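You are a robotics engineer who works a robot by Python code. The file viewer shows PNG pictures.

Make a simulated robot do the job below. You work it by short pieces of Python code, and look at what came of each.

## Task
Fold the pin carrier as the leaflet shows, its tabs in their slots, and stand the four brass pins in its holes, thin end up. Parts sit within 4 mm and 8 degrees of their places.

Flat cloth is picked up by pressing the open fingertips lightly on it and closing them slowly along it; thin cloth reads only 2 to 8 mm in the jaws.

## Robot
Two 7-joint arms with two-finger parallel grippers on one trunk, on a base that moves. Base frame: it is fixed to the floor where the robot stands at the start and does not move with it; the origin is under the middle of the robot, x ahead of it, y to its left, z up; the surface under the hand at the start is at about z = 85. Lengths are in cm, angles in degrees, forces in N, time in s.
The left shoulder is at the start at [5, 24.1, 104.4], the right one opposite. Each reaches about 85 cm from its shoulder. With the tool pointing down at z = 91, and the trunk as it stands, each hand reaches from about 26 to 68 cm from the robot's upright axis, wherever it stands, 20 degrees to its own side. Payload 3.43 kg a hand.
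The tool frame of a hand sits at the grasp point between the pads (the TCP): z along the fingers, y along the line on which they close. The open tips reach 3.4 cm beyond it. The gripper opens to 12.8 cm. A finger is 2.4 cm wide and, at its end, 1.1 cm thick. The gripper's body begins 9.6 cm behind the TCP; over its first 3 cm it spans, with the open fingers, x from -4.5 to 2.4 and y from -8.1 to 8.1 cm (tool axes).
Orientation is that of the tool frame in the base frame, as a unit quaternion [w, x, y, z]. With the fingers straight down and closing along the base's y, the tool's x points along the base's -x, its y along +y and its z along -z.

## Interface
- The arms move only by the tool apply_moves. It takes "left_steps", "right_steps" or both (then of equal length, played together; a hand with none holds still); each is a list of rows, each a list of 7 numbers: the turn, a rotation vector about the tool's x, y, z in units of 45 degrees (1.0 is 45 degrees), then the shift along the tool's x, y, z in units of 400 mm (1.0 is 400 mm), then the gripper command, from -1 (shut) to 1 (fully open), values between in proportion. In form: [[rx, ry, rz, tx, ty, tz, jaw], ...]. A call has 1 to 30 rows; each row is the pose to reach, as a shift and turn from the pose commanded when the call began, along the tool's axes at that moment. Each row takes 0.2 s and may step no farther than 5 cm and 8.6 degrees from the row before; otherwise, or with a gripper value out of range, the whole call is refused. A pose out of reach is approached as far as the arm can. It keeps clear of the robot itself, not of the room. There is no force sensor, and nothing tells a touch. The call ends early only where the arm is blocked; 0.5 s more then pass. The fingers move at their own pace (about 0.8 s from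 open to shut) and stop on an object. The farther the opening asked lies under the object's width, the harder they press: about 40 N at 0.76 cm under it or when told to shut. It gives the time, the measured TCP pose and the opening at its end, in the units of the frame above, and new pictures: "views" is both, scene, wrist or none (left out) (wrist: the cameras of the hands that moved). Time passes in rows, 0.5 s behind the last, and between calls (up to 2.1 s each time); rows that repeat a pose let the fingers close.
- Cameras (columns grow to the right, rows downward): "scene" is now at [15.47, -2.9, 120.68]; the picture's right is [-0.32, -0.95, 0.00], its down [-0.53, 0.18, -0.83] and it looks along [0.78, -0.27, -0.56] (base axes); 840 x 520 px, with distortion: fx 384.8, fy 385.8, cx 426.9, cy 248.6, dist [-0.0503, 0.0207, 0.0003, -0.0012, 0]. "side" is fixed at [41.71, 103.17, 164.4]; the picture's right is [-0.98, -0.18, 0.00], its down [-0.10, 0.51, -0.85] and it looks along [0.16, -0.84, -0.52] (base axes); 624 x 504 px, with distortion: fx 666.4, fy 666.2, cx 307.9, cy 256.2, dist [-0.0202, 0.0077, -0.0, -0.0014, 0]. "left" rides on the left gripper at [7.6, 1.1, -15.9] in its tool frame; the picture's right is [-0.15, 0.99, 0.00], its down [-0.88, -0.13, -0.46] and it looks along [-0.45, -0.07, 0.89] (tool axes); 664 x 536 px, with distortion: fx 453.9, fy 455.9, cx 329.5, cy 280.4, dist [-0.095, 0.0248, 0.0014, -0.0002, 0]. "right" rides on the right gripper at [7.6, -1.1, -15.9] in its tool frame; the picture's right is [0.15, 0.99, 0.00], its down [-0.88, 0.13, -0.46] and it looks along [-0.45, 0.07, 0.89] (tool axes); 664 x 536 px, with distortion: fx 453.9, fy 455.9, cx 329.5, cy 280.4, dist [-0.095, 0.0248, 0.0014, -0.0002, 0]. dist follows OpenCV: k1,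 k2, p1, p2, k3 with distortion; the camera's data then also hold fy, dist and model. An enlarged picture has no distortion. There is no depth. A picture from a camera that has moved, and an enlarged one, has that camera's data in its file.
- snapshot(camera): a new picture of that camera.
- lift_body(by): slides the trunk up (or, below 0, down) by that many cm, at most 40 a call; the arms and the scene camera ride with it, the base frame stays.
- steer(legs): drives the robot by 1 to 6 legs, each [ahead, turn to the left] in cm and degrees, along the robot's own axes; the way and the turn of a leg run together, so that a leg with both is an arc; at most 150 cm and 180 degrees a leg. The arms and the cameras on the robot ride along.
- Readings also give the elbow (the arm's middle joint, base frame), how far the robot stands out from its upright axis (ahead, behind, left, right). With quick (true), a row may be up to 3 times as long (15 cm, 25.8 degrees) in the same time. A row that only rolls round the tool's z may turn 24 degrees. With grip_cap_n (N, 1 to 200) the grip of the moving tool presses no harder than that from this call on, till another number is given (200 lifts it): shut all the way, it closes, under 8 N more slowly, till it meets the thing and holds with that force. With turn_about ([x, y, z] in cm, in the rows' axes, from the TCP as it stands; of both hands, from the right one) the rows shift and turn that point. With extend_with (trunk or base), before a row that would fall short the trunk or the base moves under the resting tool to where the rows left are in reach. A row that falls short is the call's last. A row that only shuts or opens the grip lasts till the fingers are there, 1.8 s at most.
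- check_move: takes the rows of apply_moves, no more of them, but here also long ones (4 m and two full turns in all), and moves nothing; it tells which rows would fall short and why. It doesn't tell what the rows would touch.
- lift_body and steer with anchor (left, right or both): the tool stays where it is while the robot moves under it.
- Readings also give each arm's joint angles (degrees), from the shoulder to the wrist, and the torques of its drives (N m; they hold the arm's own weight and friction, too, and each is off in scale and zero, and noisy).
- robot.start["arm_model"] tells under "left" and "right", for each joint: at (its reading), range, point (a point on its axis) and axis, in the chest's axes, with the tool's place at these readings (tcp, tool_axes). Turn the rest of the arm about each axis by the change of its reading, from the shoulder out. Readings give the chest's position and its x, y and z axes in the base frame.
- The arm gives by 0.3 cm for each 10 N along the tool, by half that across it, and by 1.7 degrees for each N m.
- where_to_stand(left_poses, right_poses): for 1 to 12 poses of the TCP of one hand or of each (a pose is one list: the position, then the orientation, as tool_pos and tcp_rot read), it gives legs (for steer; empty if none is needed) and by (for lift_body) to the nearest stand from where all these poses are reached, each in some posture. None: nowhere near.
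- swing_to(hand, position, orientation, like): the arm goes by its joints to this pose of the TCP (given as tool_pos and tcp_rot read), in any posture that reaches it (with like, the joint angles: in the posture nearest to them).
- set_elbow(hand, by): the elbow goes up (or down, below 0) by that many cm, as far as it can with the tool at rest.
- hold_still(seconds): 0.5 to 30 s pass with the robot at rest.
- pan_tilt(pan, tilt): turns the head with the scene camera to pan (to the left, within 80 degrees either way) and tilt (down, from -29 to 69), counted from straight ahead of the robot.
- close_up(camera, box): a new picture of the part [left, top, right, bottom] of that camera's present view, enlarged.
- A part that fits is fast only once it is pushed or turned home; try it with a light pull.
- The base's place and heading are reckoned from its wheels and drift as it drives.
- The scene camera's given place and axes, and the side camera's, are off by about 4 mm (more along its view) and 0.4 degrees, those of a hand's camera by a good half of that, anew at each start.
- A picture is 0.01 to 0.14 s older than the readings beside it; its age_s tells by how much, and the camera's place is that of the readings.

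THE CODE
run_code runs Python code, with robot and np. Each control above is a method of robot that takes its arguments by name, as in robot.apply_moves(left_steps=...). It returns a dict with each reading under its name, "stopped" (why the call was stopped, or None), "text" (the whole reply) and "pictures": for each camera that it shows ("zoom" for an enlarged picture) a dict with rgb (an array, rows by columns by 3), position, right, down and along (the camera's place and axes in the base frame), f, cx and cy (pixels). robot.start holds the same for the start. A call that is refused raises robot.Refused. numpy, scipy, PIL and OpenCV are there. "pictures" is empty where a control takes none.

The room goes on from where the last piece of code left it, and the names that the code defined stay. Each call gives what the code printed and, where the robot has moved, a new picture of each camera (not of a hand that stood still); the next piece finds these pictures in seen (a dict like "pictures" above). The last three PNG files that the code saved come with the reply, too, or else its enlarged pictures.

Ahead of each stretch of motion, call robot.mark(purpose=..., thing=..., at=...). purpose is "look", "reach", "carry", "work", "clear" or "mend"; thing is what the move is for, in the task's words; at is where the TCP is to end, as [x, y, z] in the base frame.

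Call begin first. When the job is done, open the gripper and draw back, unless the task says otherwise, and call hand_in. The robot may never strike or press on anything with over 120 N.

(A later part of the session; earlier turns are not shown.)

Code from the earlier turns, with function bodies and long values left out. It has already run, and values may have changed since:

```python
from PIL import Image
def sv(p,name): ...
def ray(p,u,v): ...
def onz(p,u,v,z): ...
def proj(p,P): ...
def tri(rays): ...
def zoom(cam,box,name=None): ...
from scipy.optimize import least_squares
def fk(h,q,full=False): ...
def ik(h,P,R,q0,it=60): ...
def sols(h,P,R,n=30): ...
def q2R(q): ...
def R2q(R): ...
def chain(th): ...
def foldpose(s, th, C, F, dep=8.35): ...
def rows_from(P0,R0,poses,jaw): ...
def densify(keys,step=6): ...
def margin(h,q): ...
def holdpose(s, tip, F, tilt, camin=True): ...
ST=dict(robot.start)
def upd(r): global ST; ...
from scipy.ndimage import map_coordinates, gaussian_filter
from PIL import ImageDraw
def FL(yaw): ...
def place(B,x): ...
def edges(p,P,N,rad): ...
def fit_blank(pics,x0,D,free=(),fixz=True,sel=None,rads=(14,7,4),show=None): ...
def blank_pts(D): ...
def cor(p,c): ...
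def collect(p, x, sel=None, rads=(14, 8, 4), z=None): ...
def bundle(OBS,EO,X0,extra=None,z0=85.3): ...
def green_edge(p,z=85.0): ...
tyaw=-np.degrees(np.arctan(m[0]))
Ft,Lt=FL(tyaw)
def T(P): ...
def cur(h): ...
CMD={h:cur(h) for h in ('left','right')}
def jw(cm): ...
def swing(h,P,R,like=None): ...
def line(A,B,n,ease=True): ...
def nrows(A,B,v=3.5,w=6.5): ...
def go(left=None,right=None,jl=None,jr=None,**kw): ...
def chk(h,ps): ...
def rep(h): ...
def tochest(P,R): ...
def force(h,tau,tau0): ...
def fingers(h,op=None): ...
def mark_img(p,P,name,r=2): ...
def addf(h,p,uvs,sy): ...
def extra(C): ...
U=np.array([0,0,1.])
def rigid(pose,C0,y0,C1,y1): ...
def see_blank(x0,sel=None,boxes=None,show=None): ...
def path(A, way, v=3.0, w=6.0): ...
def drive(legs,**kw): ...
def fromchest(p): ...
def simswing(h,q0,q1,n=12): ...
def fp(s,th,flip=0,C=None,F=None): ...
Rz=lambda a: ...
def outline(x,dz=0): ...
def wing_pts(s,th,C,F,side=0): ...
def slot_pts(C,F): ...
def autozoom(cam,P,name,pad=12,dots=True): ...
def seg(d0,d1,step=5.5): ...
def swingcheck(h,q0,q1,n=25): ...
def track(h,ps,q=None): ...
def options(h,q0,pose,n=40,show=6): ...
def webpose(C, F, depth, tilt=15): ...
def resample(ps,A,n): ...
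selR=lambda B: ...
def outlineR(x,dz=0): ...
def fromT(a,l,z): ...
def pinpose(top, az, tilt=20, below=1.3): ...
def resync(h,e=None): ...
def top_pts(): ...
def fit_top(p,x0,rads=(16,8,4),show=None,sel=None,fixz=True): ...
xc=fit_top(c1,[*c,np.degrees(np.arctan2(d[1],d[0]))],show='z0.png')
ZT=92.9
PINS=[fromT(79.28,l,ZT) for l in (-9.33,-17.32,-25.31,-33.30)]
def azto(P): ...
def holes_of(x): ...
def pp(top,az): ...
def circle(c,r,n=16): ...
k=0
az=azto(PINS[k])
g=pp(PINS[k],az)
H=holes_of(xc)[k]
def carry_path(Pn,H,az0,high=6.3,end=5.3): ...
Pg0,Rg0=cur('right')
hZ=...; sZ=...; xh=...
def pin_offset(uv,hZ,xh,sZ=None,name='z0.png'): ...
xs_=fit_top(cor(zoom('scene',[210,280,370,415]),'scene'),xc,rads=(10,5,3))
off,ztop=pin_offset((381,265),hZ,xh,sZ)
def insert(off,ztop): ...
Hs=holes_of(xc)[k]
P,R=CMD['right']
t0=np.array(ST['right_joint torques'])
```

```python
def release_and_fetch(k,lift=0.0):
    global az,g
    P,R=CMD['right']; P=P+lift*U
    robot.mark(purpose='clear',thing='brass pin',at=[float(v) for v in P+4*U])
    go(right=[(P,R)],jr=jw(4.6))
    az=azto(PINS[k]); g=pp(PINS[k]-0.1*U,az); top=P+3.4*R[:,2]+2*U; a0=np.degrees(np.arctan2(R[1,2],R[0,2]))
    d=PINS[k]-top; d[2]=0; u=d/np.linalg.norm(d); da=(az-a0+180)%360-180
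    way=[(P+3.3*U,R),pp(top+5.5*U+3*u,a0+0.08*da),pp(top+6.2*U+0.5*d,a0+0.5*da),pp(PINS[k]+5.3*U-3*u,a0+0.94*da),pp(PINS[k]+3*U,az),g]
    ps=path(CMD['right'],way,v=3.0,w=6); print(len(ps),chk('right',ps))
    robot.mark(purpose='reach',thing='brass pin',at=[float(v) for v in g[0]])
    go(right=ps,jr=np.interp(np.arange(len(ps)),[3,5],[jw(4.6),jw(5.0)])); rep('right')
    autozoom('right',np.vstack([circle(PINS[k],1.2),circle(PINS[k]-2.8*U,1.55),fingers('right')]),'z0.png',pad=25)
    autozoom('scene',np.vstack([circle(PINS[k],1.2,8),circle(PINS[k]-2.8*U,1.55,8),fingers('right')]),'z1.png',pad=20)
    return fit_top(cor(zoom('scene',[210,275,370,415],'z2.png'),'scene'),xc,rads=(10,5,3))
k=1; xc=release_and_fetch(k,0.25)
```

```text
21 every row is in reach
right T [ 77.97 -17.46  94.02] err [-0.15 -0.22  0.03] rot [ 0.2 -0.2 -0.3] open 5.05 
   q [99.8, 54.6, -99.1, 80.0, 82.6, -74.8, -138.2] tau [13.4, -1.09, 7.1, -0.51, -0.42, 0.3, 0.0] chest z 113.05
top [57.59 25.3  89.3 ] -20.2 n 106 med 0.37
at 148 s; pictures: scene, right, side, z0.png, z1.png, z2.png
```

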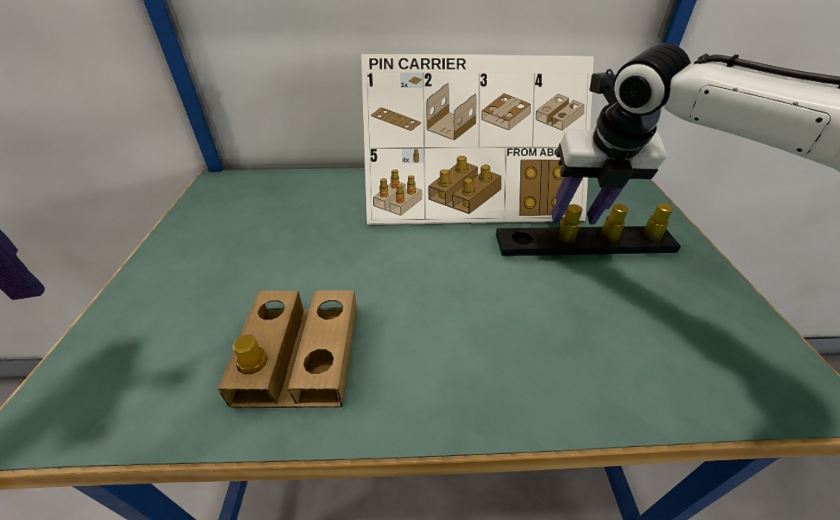

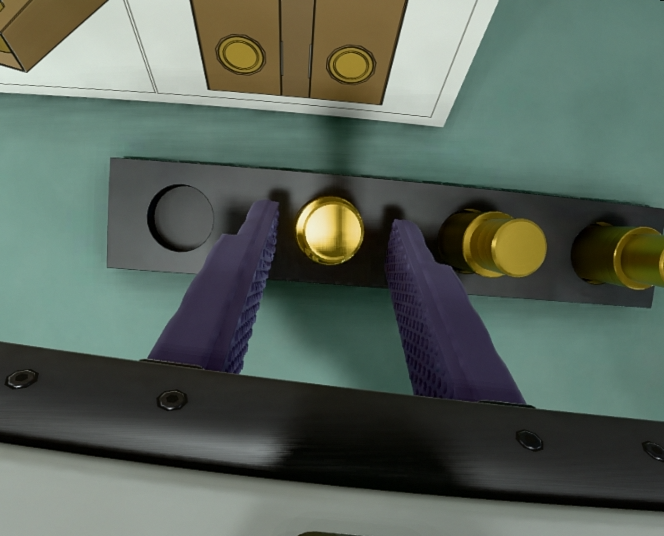

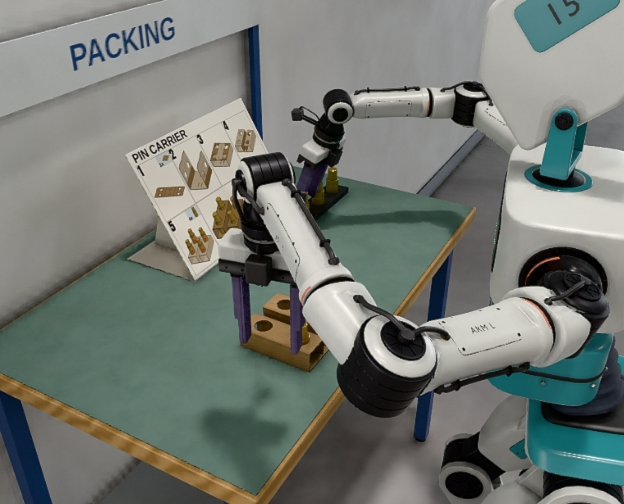

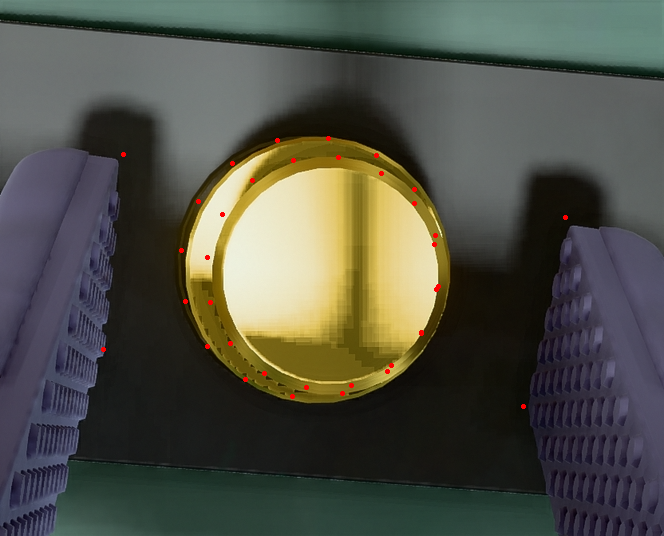

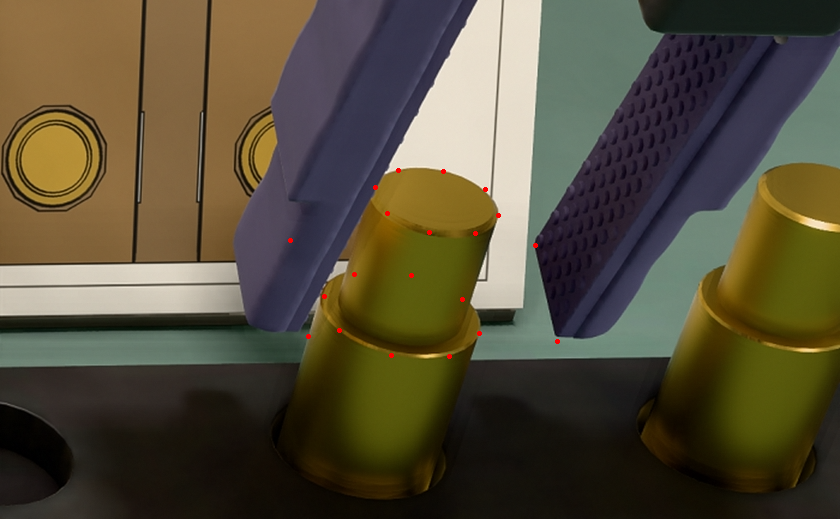

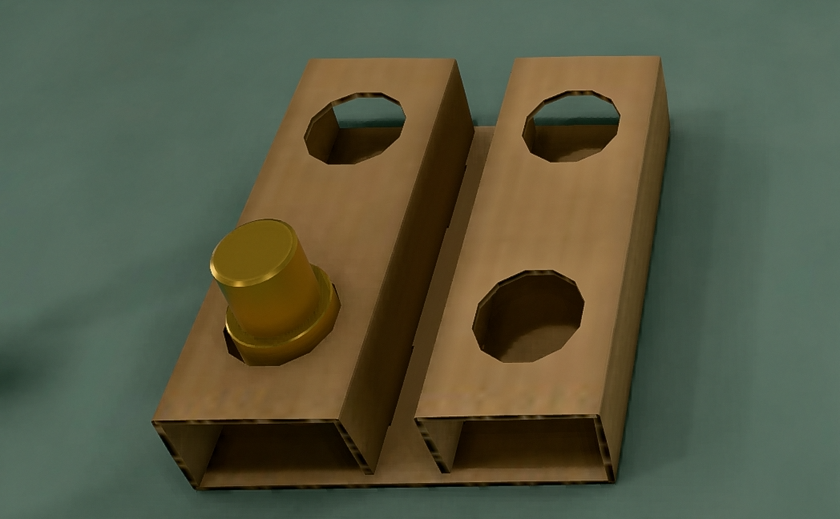

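```python
def pin_circle(p,c0,r0):
    # centre of the bright flat top of the held pin: strongest radial edge near r0
    im=gaussian_filter(p['rgb'].astype(float).sum(2),1.2); c=np.array(c0,float); r=r0
    for w in (45,20,8):
        pts=[]
        for a in np.linspace(0,2*np.pi,72,endpoint=False):
            s=np.arange(r-w,r+w,0.5); q=c+s[:,None]*np.array([np.cos(a),np.sin(a)]); v=map_coordinates(im,[q[:,1],q[:,0]],order=1)
            gr=-(v[4:]-v[:-4]); pts.append(q[2+gr.argmax()])
        pts=np.array(pts); s=least_squares(lambda v:np.linalg.norm(pts-v[:2],axis=1)-v[2],[*c,r],loss='cauchy',f_scale=2); c=s.x[:2]; r=s.x[2]
    print('circle',c.round(1),round(r,1),np.median(abs(s.fun)).round(2)); return c,r
def grip_and_carry(k,bias):
    global Pg0,Rg0,H,hZ,sZ,xh,xs_
    go(right=[g],jr=-1,grip_cap_n=40); rep('right'); Pg0,Rg0=cur('right')
    assert 2.0<ST['right_opening']<2.6
    H=holes_of(xc)[k]; ps=carry_path(PINS[k],H+bias,az); print(len(ps),chk('right',ps))
    robot.mark(purpose='carry',thing='brass pin',at=[float(v) for v in pp(H,azto(H))[0]])
    go(right=ps); rep('right')
    xs_=xc
    hC=cor(zoom('right',[60,40,600,440]),'right'); xh=fit_top(hC,xc,show='z1.png',rads=(10,5,3))
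    hZ=cor(zoom('right',[280,188,390,277]),'right'); c,r=pin_circle(hZ,(332,268),150)
    im=Image.fromarray(hZ['rgb']); ImageDraw.Draw(im).ellipse([c[0]-r,c[1]-r,c[0]+r,c[1]+r],outline='red'); im.save('z2.png')
    sZ=autozoom('scene',np.vstack([circle(H+5*U,1.2,8),circle(H-3.6*U,1.73,12)]),None,pad=15)
    return pin_offset(c,hZ,xh,sZ)
off,ztop=grip_and_carry(1,-0.2*Lt)
```

```text
right T [ 77.95 -17.37  94.07] err [-0.17 -0.13  0.08] rot [ 0.1 -0.1  0.1] open 2.44 
   q [99.7, 54.8, -99.0, 80.1, 82.6, -74.7, -137.9] tau [12.94, -0.28, 6.82, -1.31, -0.7, 0.1, 0.0] chest z 113.04
20 every row is in reach
right T [60.77 27.93 99.32] err [-0.08 -0.15 -0.07] rot [ 0.2 -0.1  0. ] open 2.44 
   q [103.2, 4.1, -91.5, 77.4, 90.4, -76.9, -139.9] tau [15.75, 1.69, 8.5, -1.6, -0.62, 0.73, 0.05] chest z 112.87
top [57.41 25.24 89.3 ] -20.41 n 27 med 0.53
circle [340.5 265.6] 165.4 0.47
top z 98.15 pin - hole [ 0.13 -0.11  0.  ]
at 154 s; pictures: scene, right, side, z1.png, z2.png, z0.png
```

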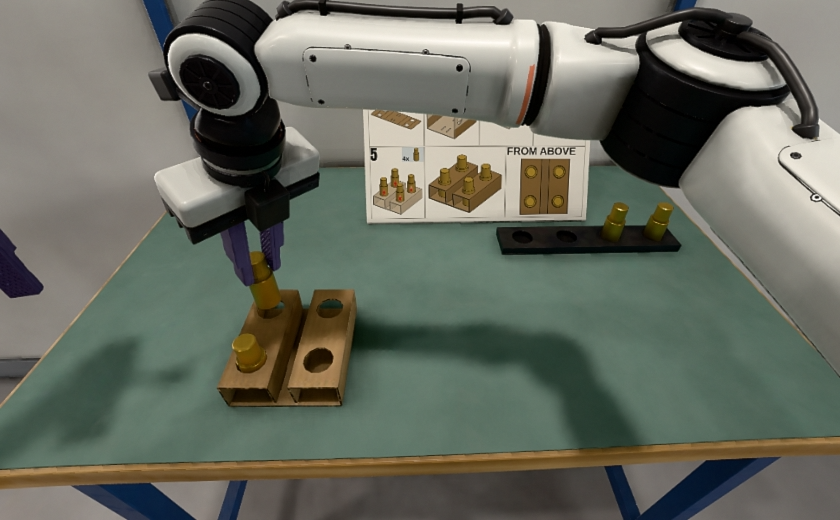

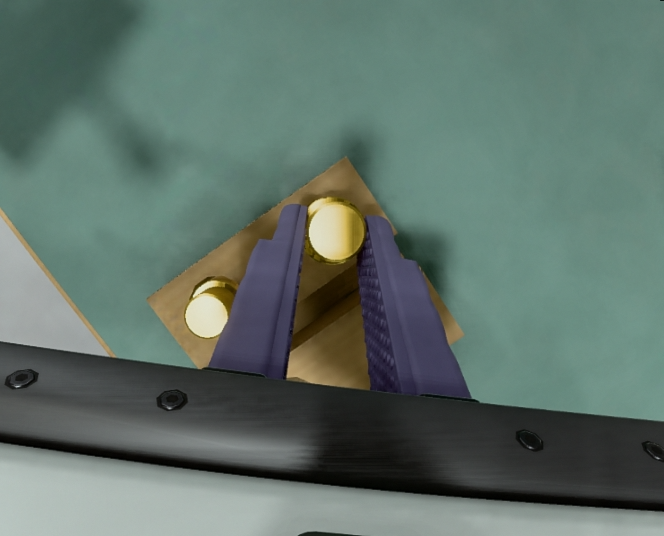

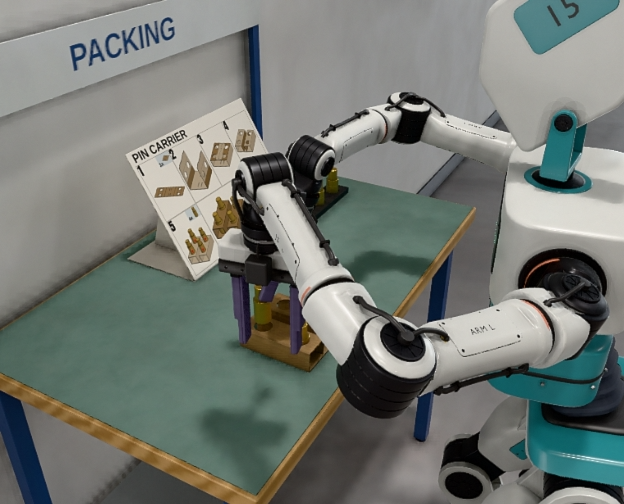

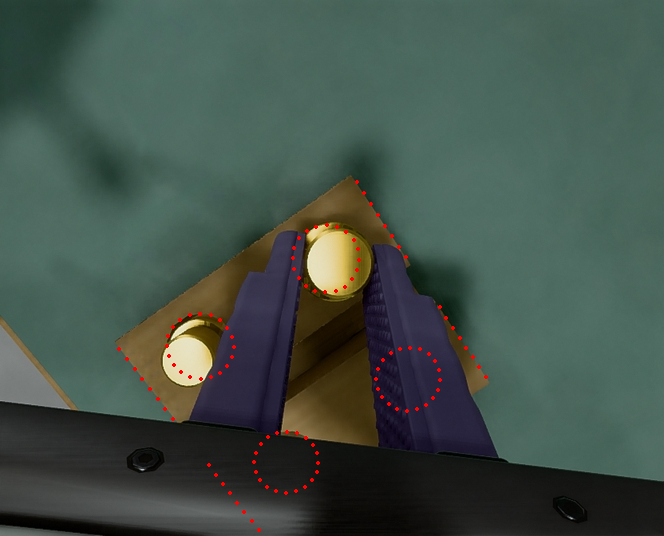

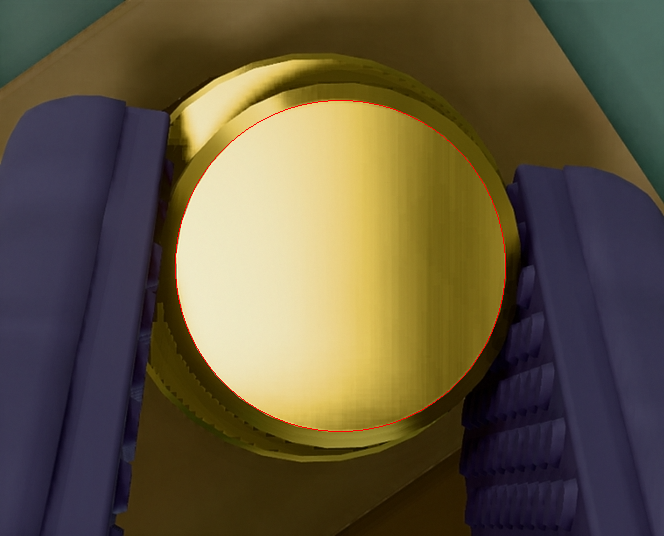

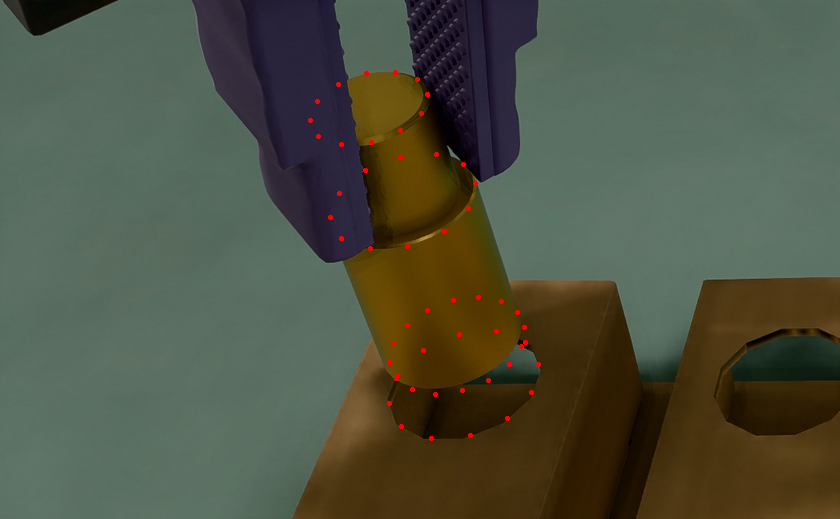

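```python
def top_pts():
    out=[]
    for su in(1,-1):
        for v in np.linspace(-7,7,14): out.append((su*6.72,v,su,0))
        for sv_ in(1,-1):
            for a in np.linspace(0,2*np.pi,20,endpoint=False): out.append((su*3.9+1.73*np.cos(a),sv_*4+1.73*np.sin(a),-np.cos(a),-np.sin(a)))
            for u in np.linspace(1.6,6.2,8): out.append((su*u,sv_*7.5,0,sv_))
    return np.array(out)
def insert(off,ztop):
    P,R=CMD['right']; e0=(cur('right')[0]-P)[2]; P1=P-off
    dz=ztop-7.4-89.3
    go(right=[(P1-0.3*dz*U,R),(P1-0.7*dz*U,R),(P1-(dz+0.3)*U,R),(P1-(dz+1.0)*U,R)]); rep('right')
    e1=(cur('right')[0]-CMD['right'][0])[2]; t0=np.array(ST['right_joint torques'])
    if e1-e0>0.4: print('NOT IN'); return False
    go(right=line(CMD['right'],(P1-(ztop-92.35)*U,R),4)); rep('right')
    zt=cur('right')[0][2]-(Pg0[2]-ZT); f=force('right',ST['right_joint torques'],t0)
    print('top now',round(zt,2),f); return zt<93.0 and f[2]<-2
ok=insert(off,ztop); print(ok)
if ok: k=2; xc2=release_and_fetch(k,0.0)
```

```text
right T [60.52 28.16 96.81] err [-0.22 -0.03 -0.13] rot [ 0.1 -0.2  0. ] open 2.44 
   q [100.9, 4.1, -92.9, 78.6, 88.1, -75.0, -138.4] tau [16.55, 0.44, 8.5, -1.21, -0.62, 0.66, 0.05] chest z 112.87
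right T [60.65 28.17 93.88] err [-0.08 -0.03  0.29] rot [-0.1  0.   0.2] open 2.44 
   q [99.4, 4.1, -95.7, 79.5, 86.8, -71.7, -137.2] tau [13.03, 0.62, 6.47, -1.05, -0.42, 0.72, 0.03] chest z 112.53
top now 92.71 [ 1.6  1.  -7.3]
True
23 every row is in reach
right T [ 77.87 -25.25  93.99] err [-0.27 -0.17 -0.  ] rot [-0.2  0.1 -0.1] open 5.05 
   q [99.2, 60.7, -98.3, 76.9, 81.3, -75.5, -139.3] tau [11.86, -2.04, 7.07, -0.66, -0.35, 0.36, 0.04] chest z 113.1
top [57.58 25.31 89.3 ] -20.12 n 115 med 0.34
at 162 s; pictures: scene, right, side, z0.png, z1.png, z2.png
```

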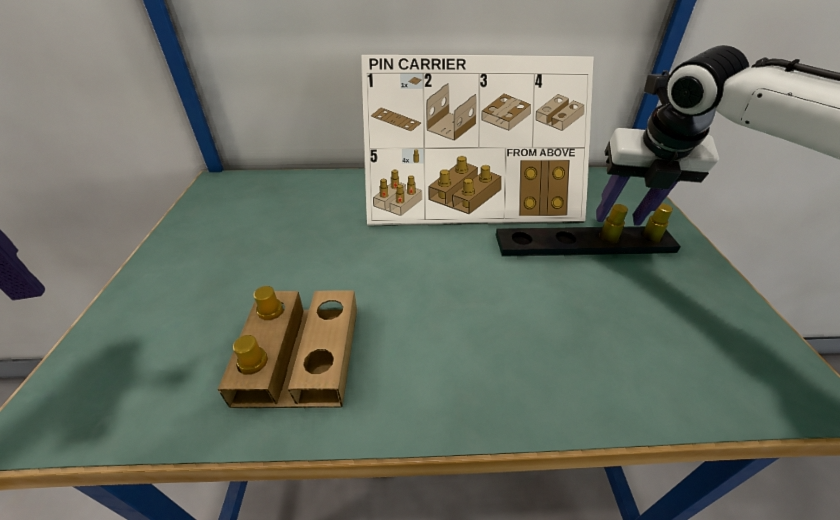

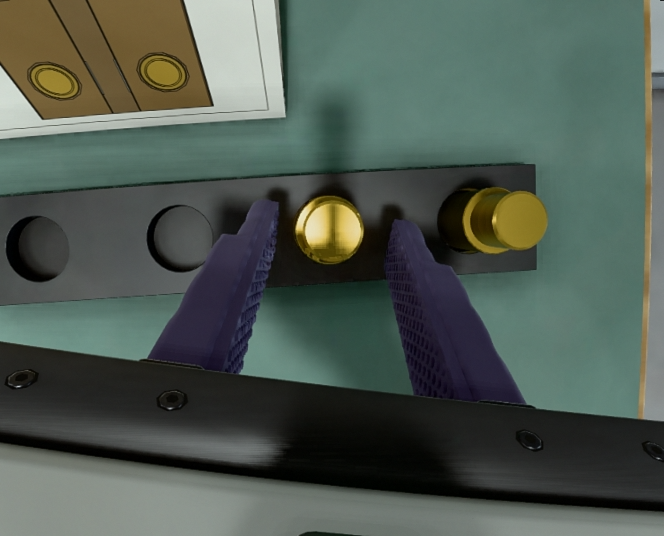

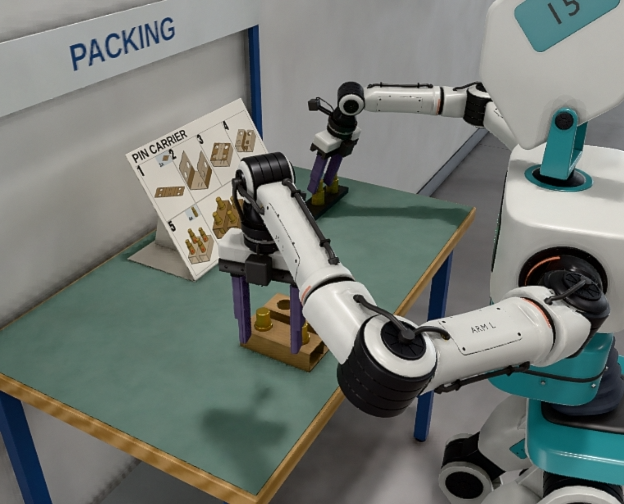

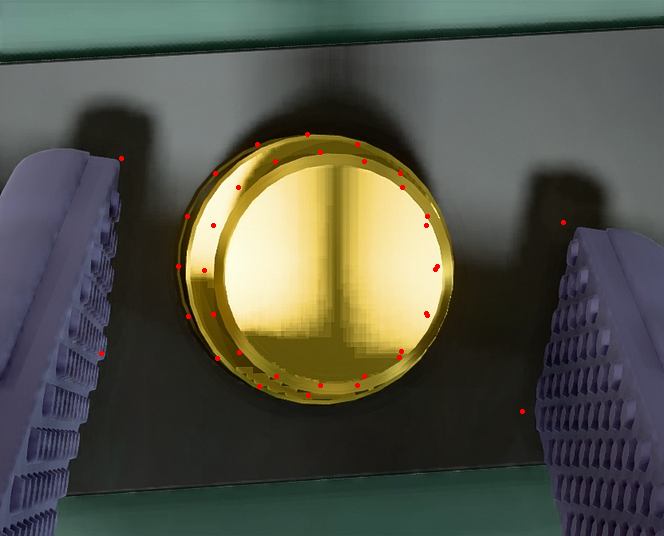

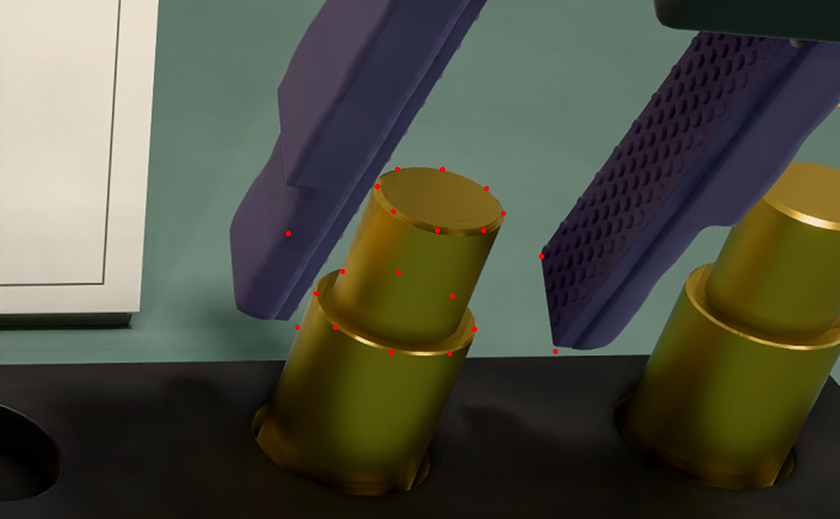

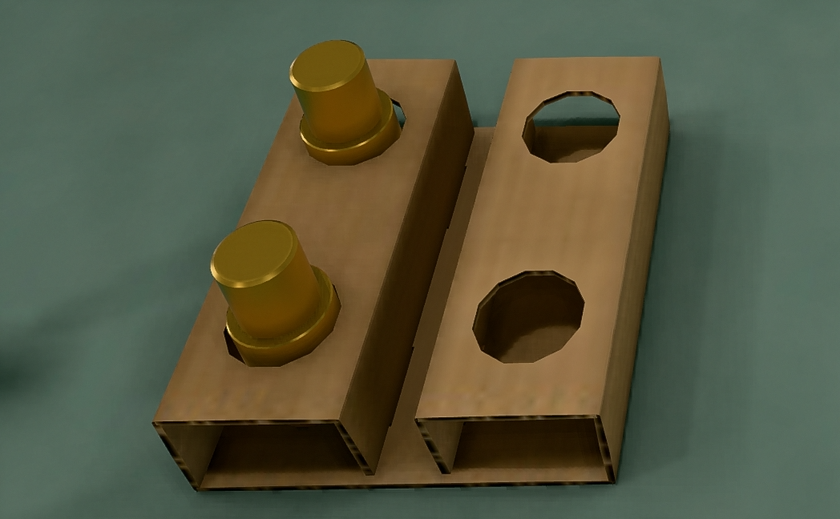

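```python
off,ztop=grip_and_carry(2,-0.15*Lt-0.08*Ft)
```

```text
right T [ 78.06 -25.16  94.  ] err [-0.08 -0.08  0.01] rot [-0.1  0.2  0. ] open 2.42 
   q [99.2, 60.7, -98.2, 77.0, 81.3, -75.4, -139.2] tau [12.37, -1.88, 6.88, -0.55, -0.33, 0.27, 0.03] chest z 113.09
21 every row is in reach
right T [52.5  20.39 99.4 ] err [-0.13 -0.1   0.01] rot [-0.1  0.   0.1] open 2.42 
   q [107.0, 18.7, -91.6, 108.5, 90.0, -77.1, -123.9] tau [13.06, 0.99, 8.78, -2.49, -0.65, 0.39, -0.03] chest z 112.89
top [57.57 25.   89.3 ] -20.06 n 90 med 0.3
circle [340.9 264.3] 166.1 0.47
top z 98.3 pin - hole [-0.06 -0.12  0.  ]
at 168 s; pictures: scene, right, side, z1.png, z2.png, z0.png
```

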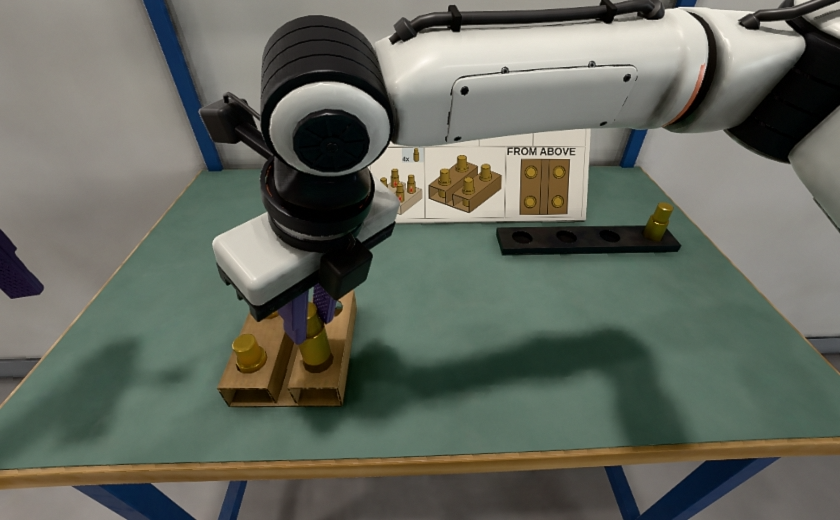

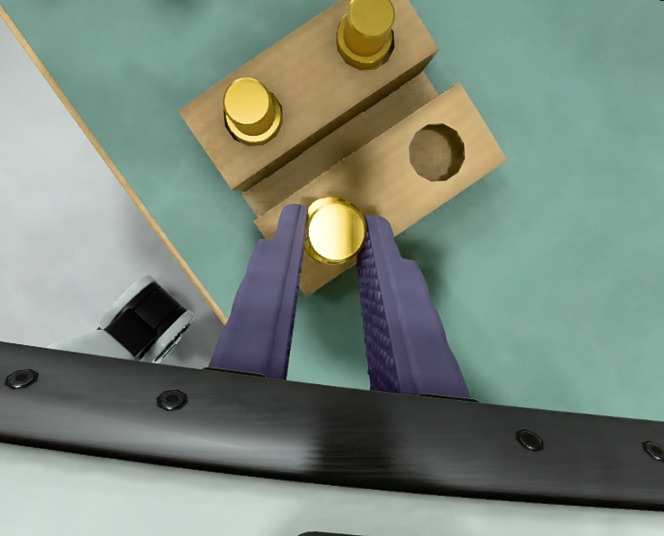

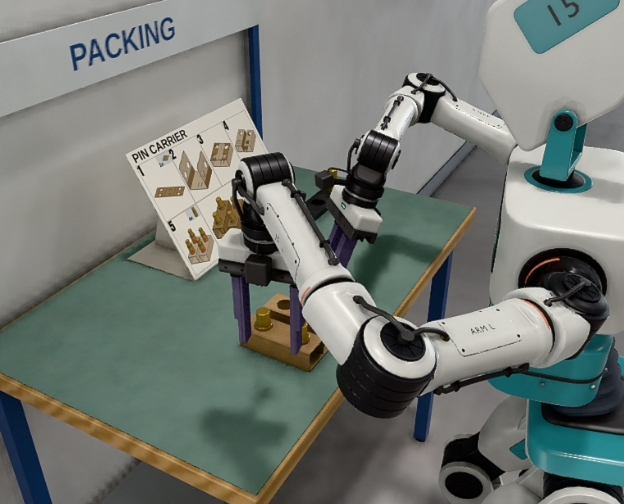

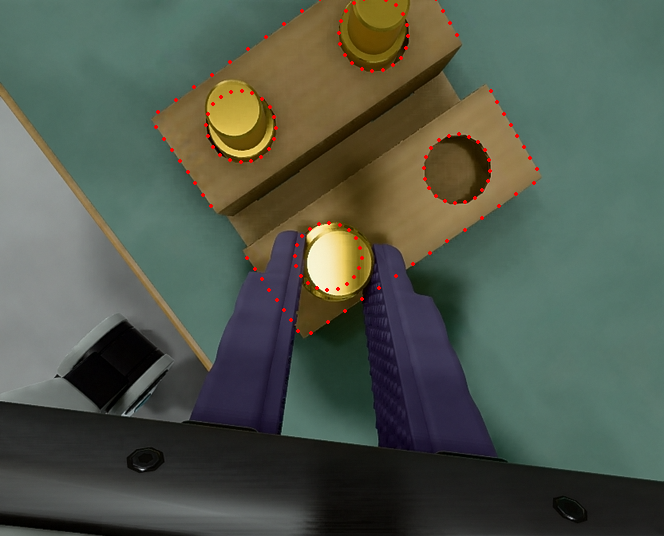

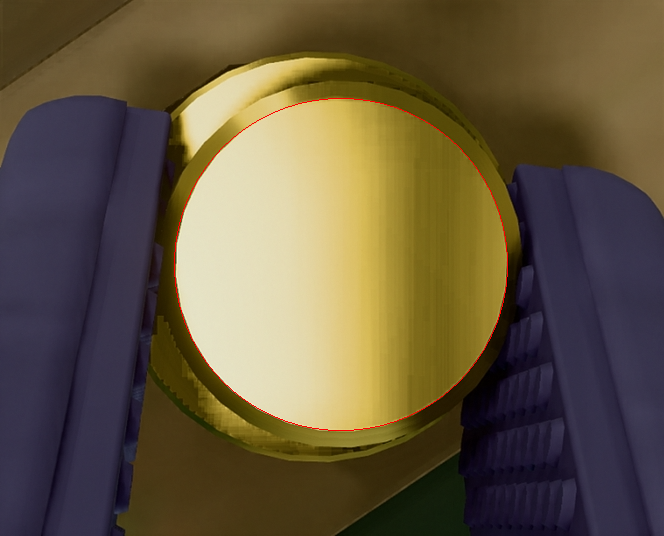

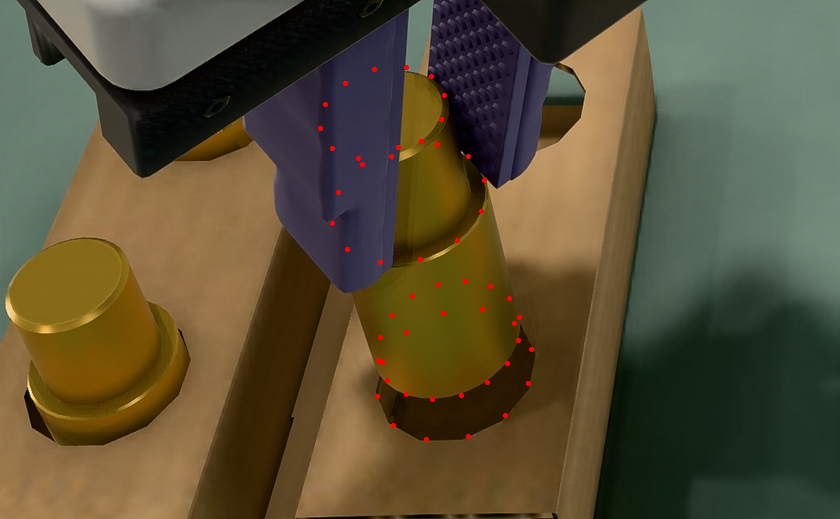

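```python
ok=insert(off,ztop); print(ok)
if ok: k=3; xc2=release_and_fetch(k,0.0)
```

```text
right T [52.62 20.44 96.8 ] err [-0.07 -0.17  0.01] rot [ 0.   0.1 -0. ] open 2.42 
   q [104.6, 18.3, -93.5, 109.1, 86.6, -75.3, -122.7] tau [13.25, 0.22, 8.49, -2.26, -0.72, 0.48, -0.02] chest z 112.89
right T [52.49 20.39 93.86] err [-0.2  -0.22  0.42] rot [-0.4  0.3  0. ] open 2.42 
   q [102.7, 17.9, -96.8, 110.1, 82.8, -72.6, -120.7] tau [9.87, -0.8, 5.95, -1.19, -0.13, 0.83, 0.01] chest z 112.71
top now 92.76 [-0.5  1.9 -8.3]
True
24 every row is in reach
right T [ 78.1  -32.83  93.91] err [-0.08  0.1  -0.08] rot [-0.   0.1 -0.2] open 5.03 
   q [101.3, 64.0, -100.6, 69.2, 82.9, -75.0, -143.5] tau [12.2, -2.1, 6.65, -0.32, -0.34, 0.26, 0.01] chest z 112.69
top [57.57 25.32 89.3 ] -20.17 n 108 med 0.34
at 176 s; pictures: scene, right, side, z0.png, z1.png, z2.png
```

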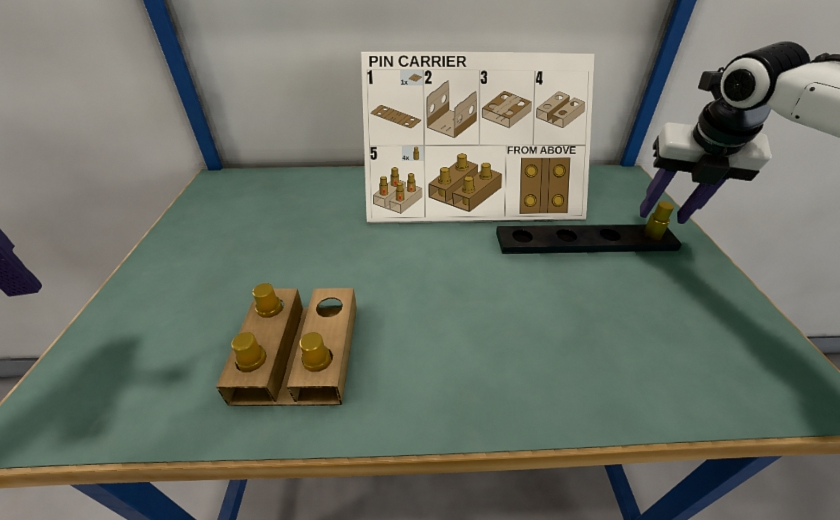

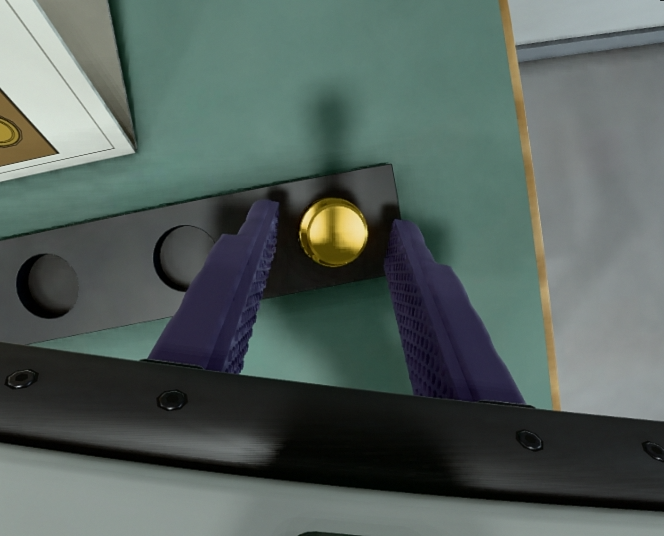

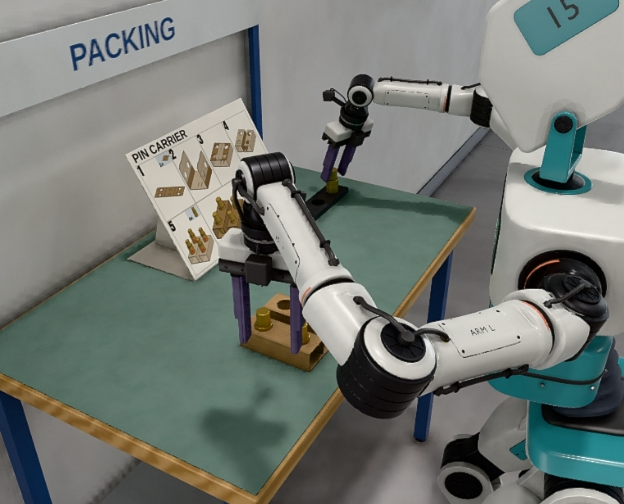

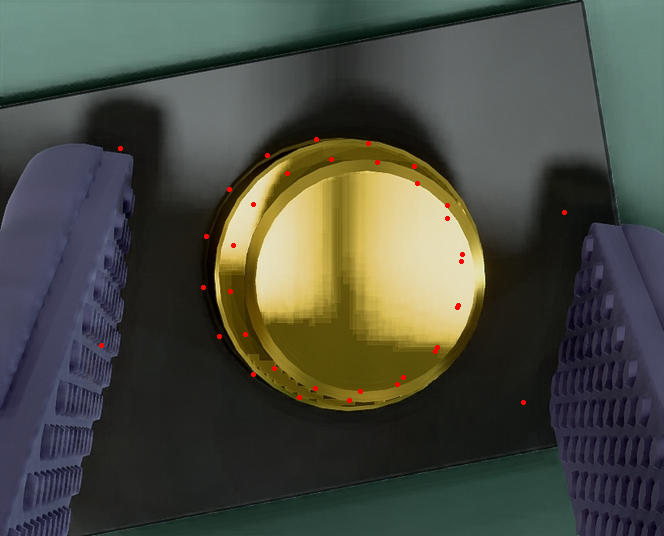

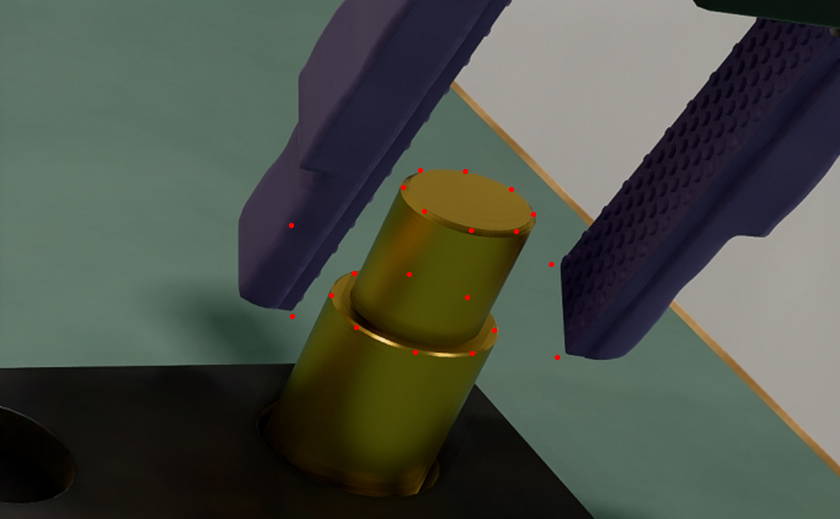

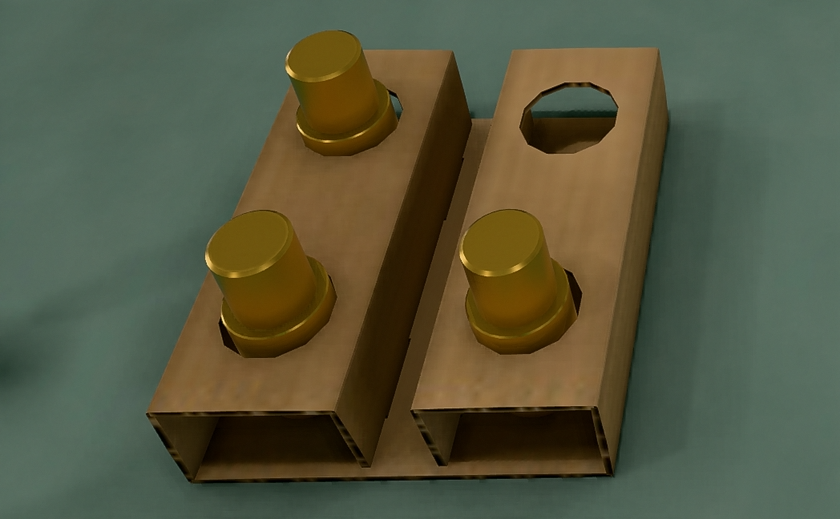

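```python
off,ztop=grip_and_carry(3,-0.08*Lt-0.08*Ft)
```

```text
right T [ 78.17 -32.95  93.92] err [-0.01 -0.03 -0.07] rot [-0.   0.1 -0.2] open 2.42 
   q [101.3, 64.1, -100.6, 69.2, 82.8, -75.0, -143.6] tau [11.74, -2.44, 6.63, -0.72, -0.36, 0.33, 0.02] chest z 112.69
22 every row is in reach
right T [60.47 20.48 99.3 ] err [-0.07 -0.01 -0.09] rot [ 0.  -0.1 -0.2] open 2.42 
   q [105.3, 17.0, -93.1, 93.1, 89.8, -77.2, -131.7] tau [15.28, 1.17, 8.79, -1.77, -0.74, 0.63, 0.05] chest z 112.91
top [57.56 25.06 89.3 ] -20.12 n 74 med 0.78
circle [338.4 278.3] 166.1 0.4
top z 98.28 pin - hole [-0.04  0.2   0.  ]
at 182 s; pictures: scene, right, side, z1.png, z2.png, z0.png
```

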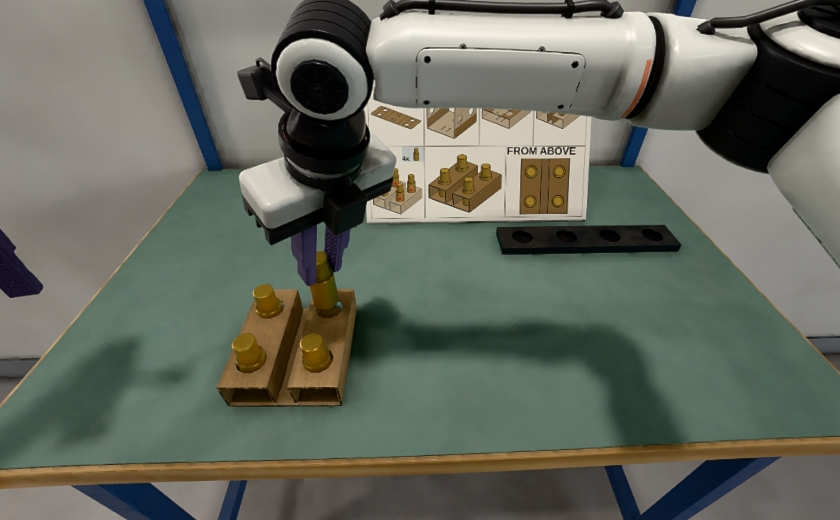

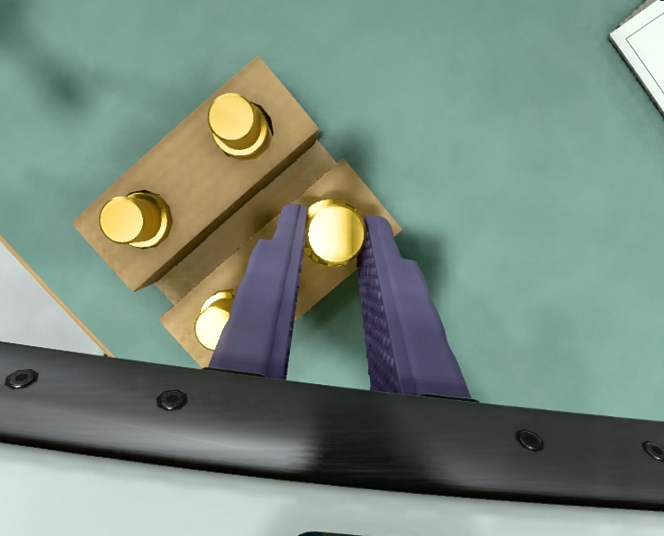

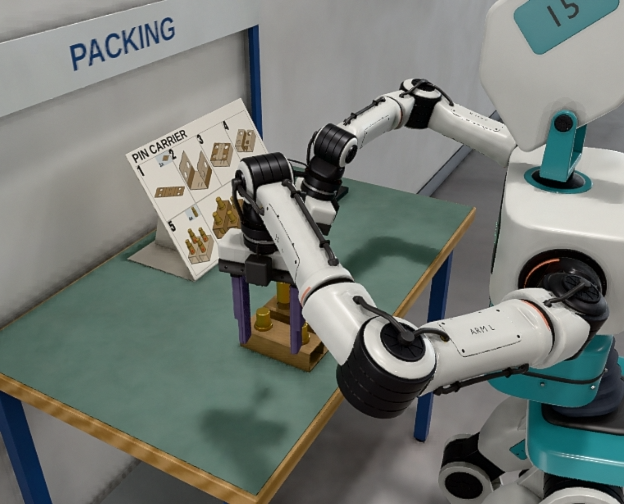

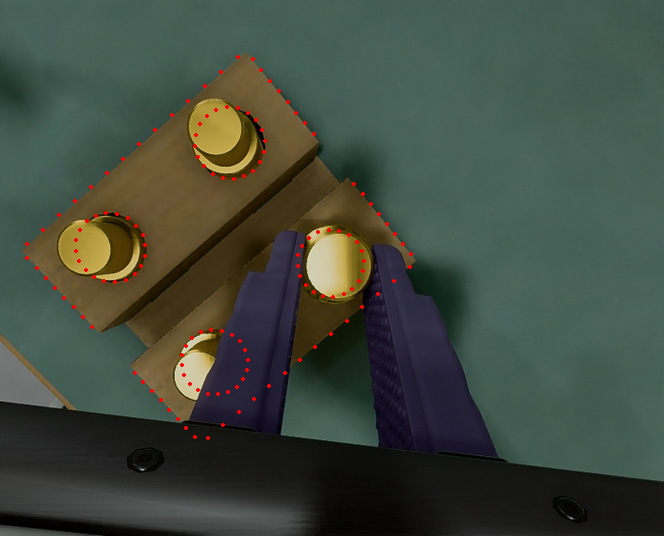

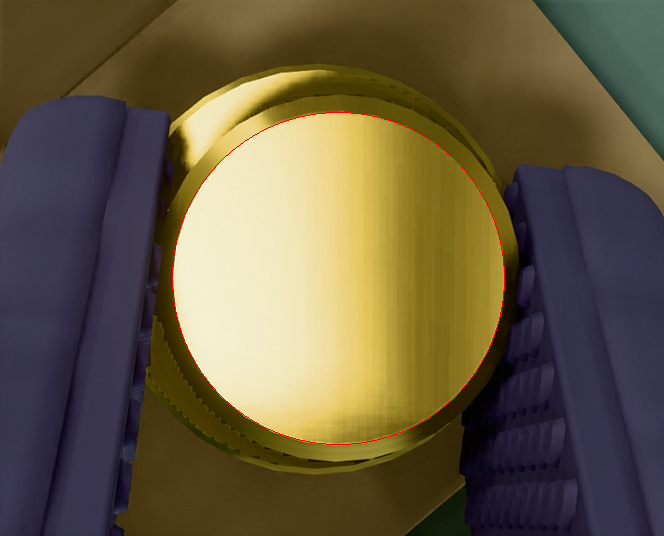

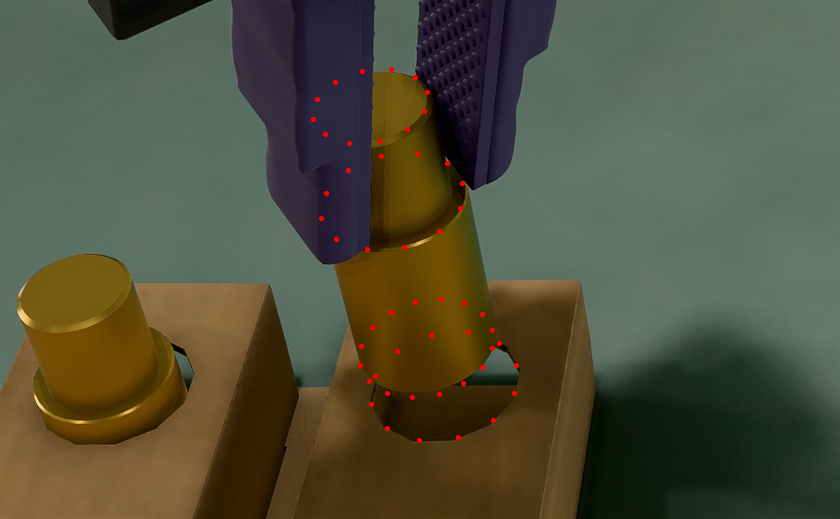

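```python
ok=insert(-0.04*Ft+0.14*Lt,ztop); print(ok)
if ok:
    P,R=CMD['right']; end=pp(fromT(52,-8,104),tyaw+8)
    robot.mark(purpose='clear',thing='brass pin',at=[float(v) for v in end[0]])
    go(right=[(P,R)],jr=jw(4.6))
    ps=path((P,R),[(P+3.5*U,R),(P+7.5*U-4*Lt-1.5*Ft,R),end]); print(len(ps),chk('right',ps))
    go(right=ps,jr=np.interp(np.arange(len(ps)),[3,7],[jw(4.6),1])); rep('right')
    fS=cor(zoom('scene',[205,272,375,415],'z0.png'),'scene'); xf=fit_top(fS,xc,rads=(10,5,3))
    fD=cor(zoom('side',[225,280,345,380],'z1.png'),'side')
```

```text
right T [60.61 20.34 96.71] err [ 0.03 -0.   -0.1 ] rot [-0.  -0.1 -0.1] open 2.42 
   q [103.0, 17.7, -94.5, 94.7, 87.2, -75.2, -130.5] tau [15.44, 0.15, 8.74, -2.07, -0.71, 0.45, 0.03] chest z 112.91
right T [60.51 20.37 93.7 ] err [-0.07  0.03  0.24] rot [-0.3  0.3 -0. ] open 2.42 
   q [101.1, 17.6, -97.4, 95.6, 84.3, -72.0, -128.9] tau [11.39, -0.83, 5.9, -1.05, -0.07, 0.42, 0.01] chest z 112.64
top now 92.68 [-0.3  1.4 -8.5]
True
13 every row is in reach
right T [ 50.63  -8.15 105.36] err [-0.22  0.01  0.17] rot [ 0.1 -0.2 -0.3] open 12.82 
   q [120.7, 66.9, -87.1, 136.1, 102.0, -96.9, -107.0] tau [7.01, -3.65, 4.69, -3.23, -0.45, 0.02, 0.06] chest z 113.05
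top [57.59 25.31 89.3 ] -20.19 n 97 med 0.34
at 189 s; pictures: scene, right, side, z0.png, z1.png
```

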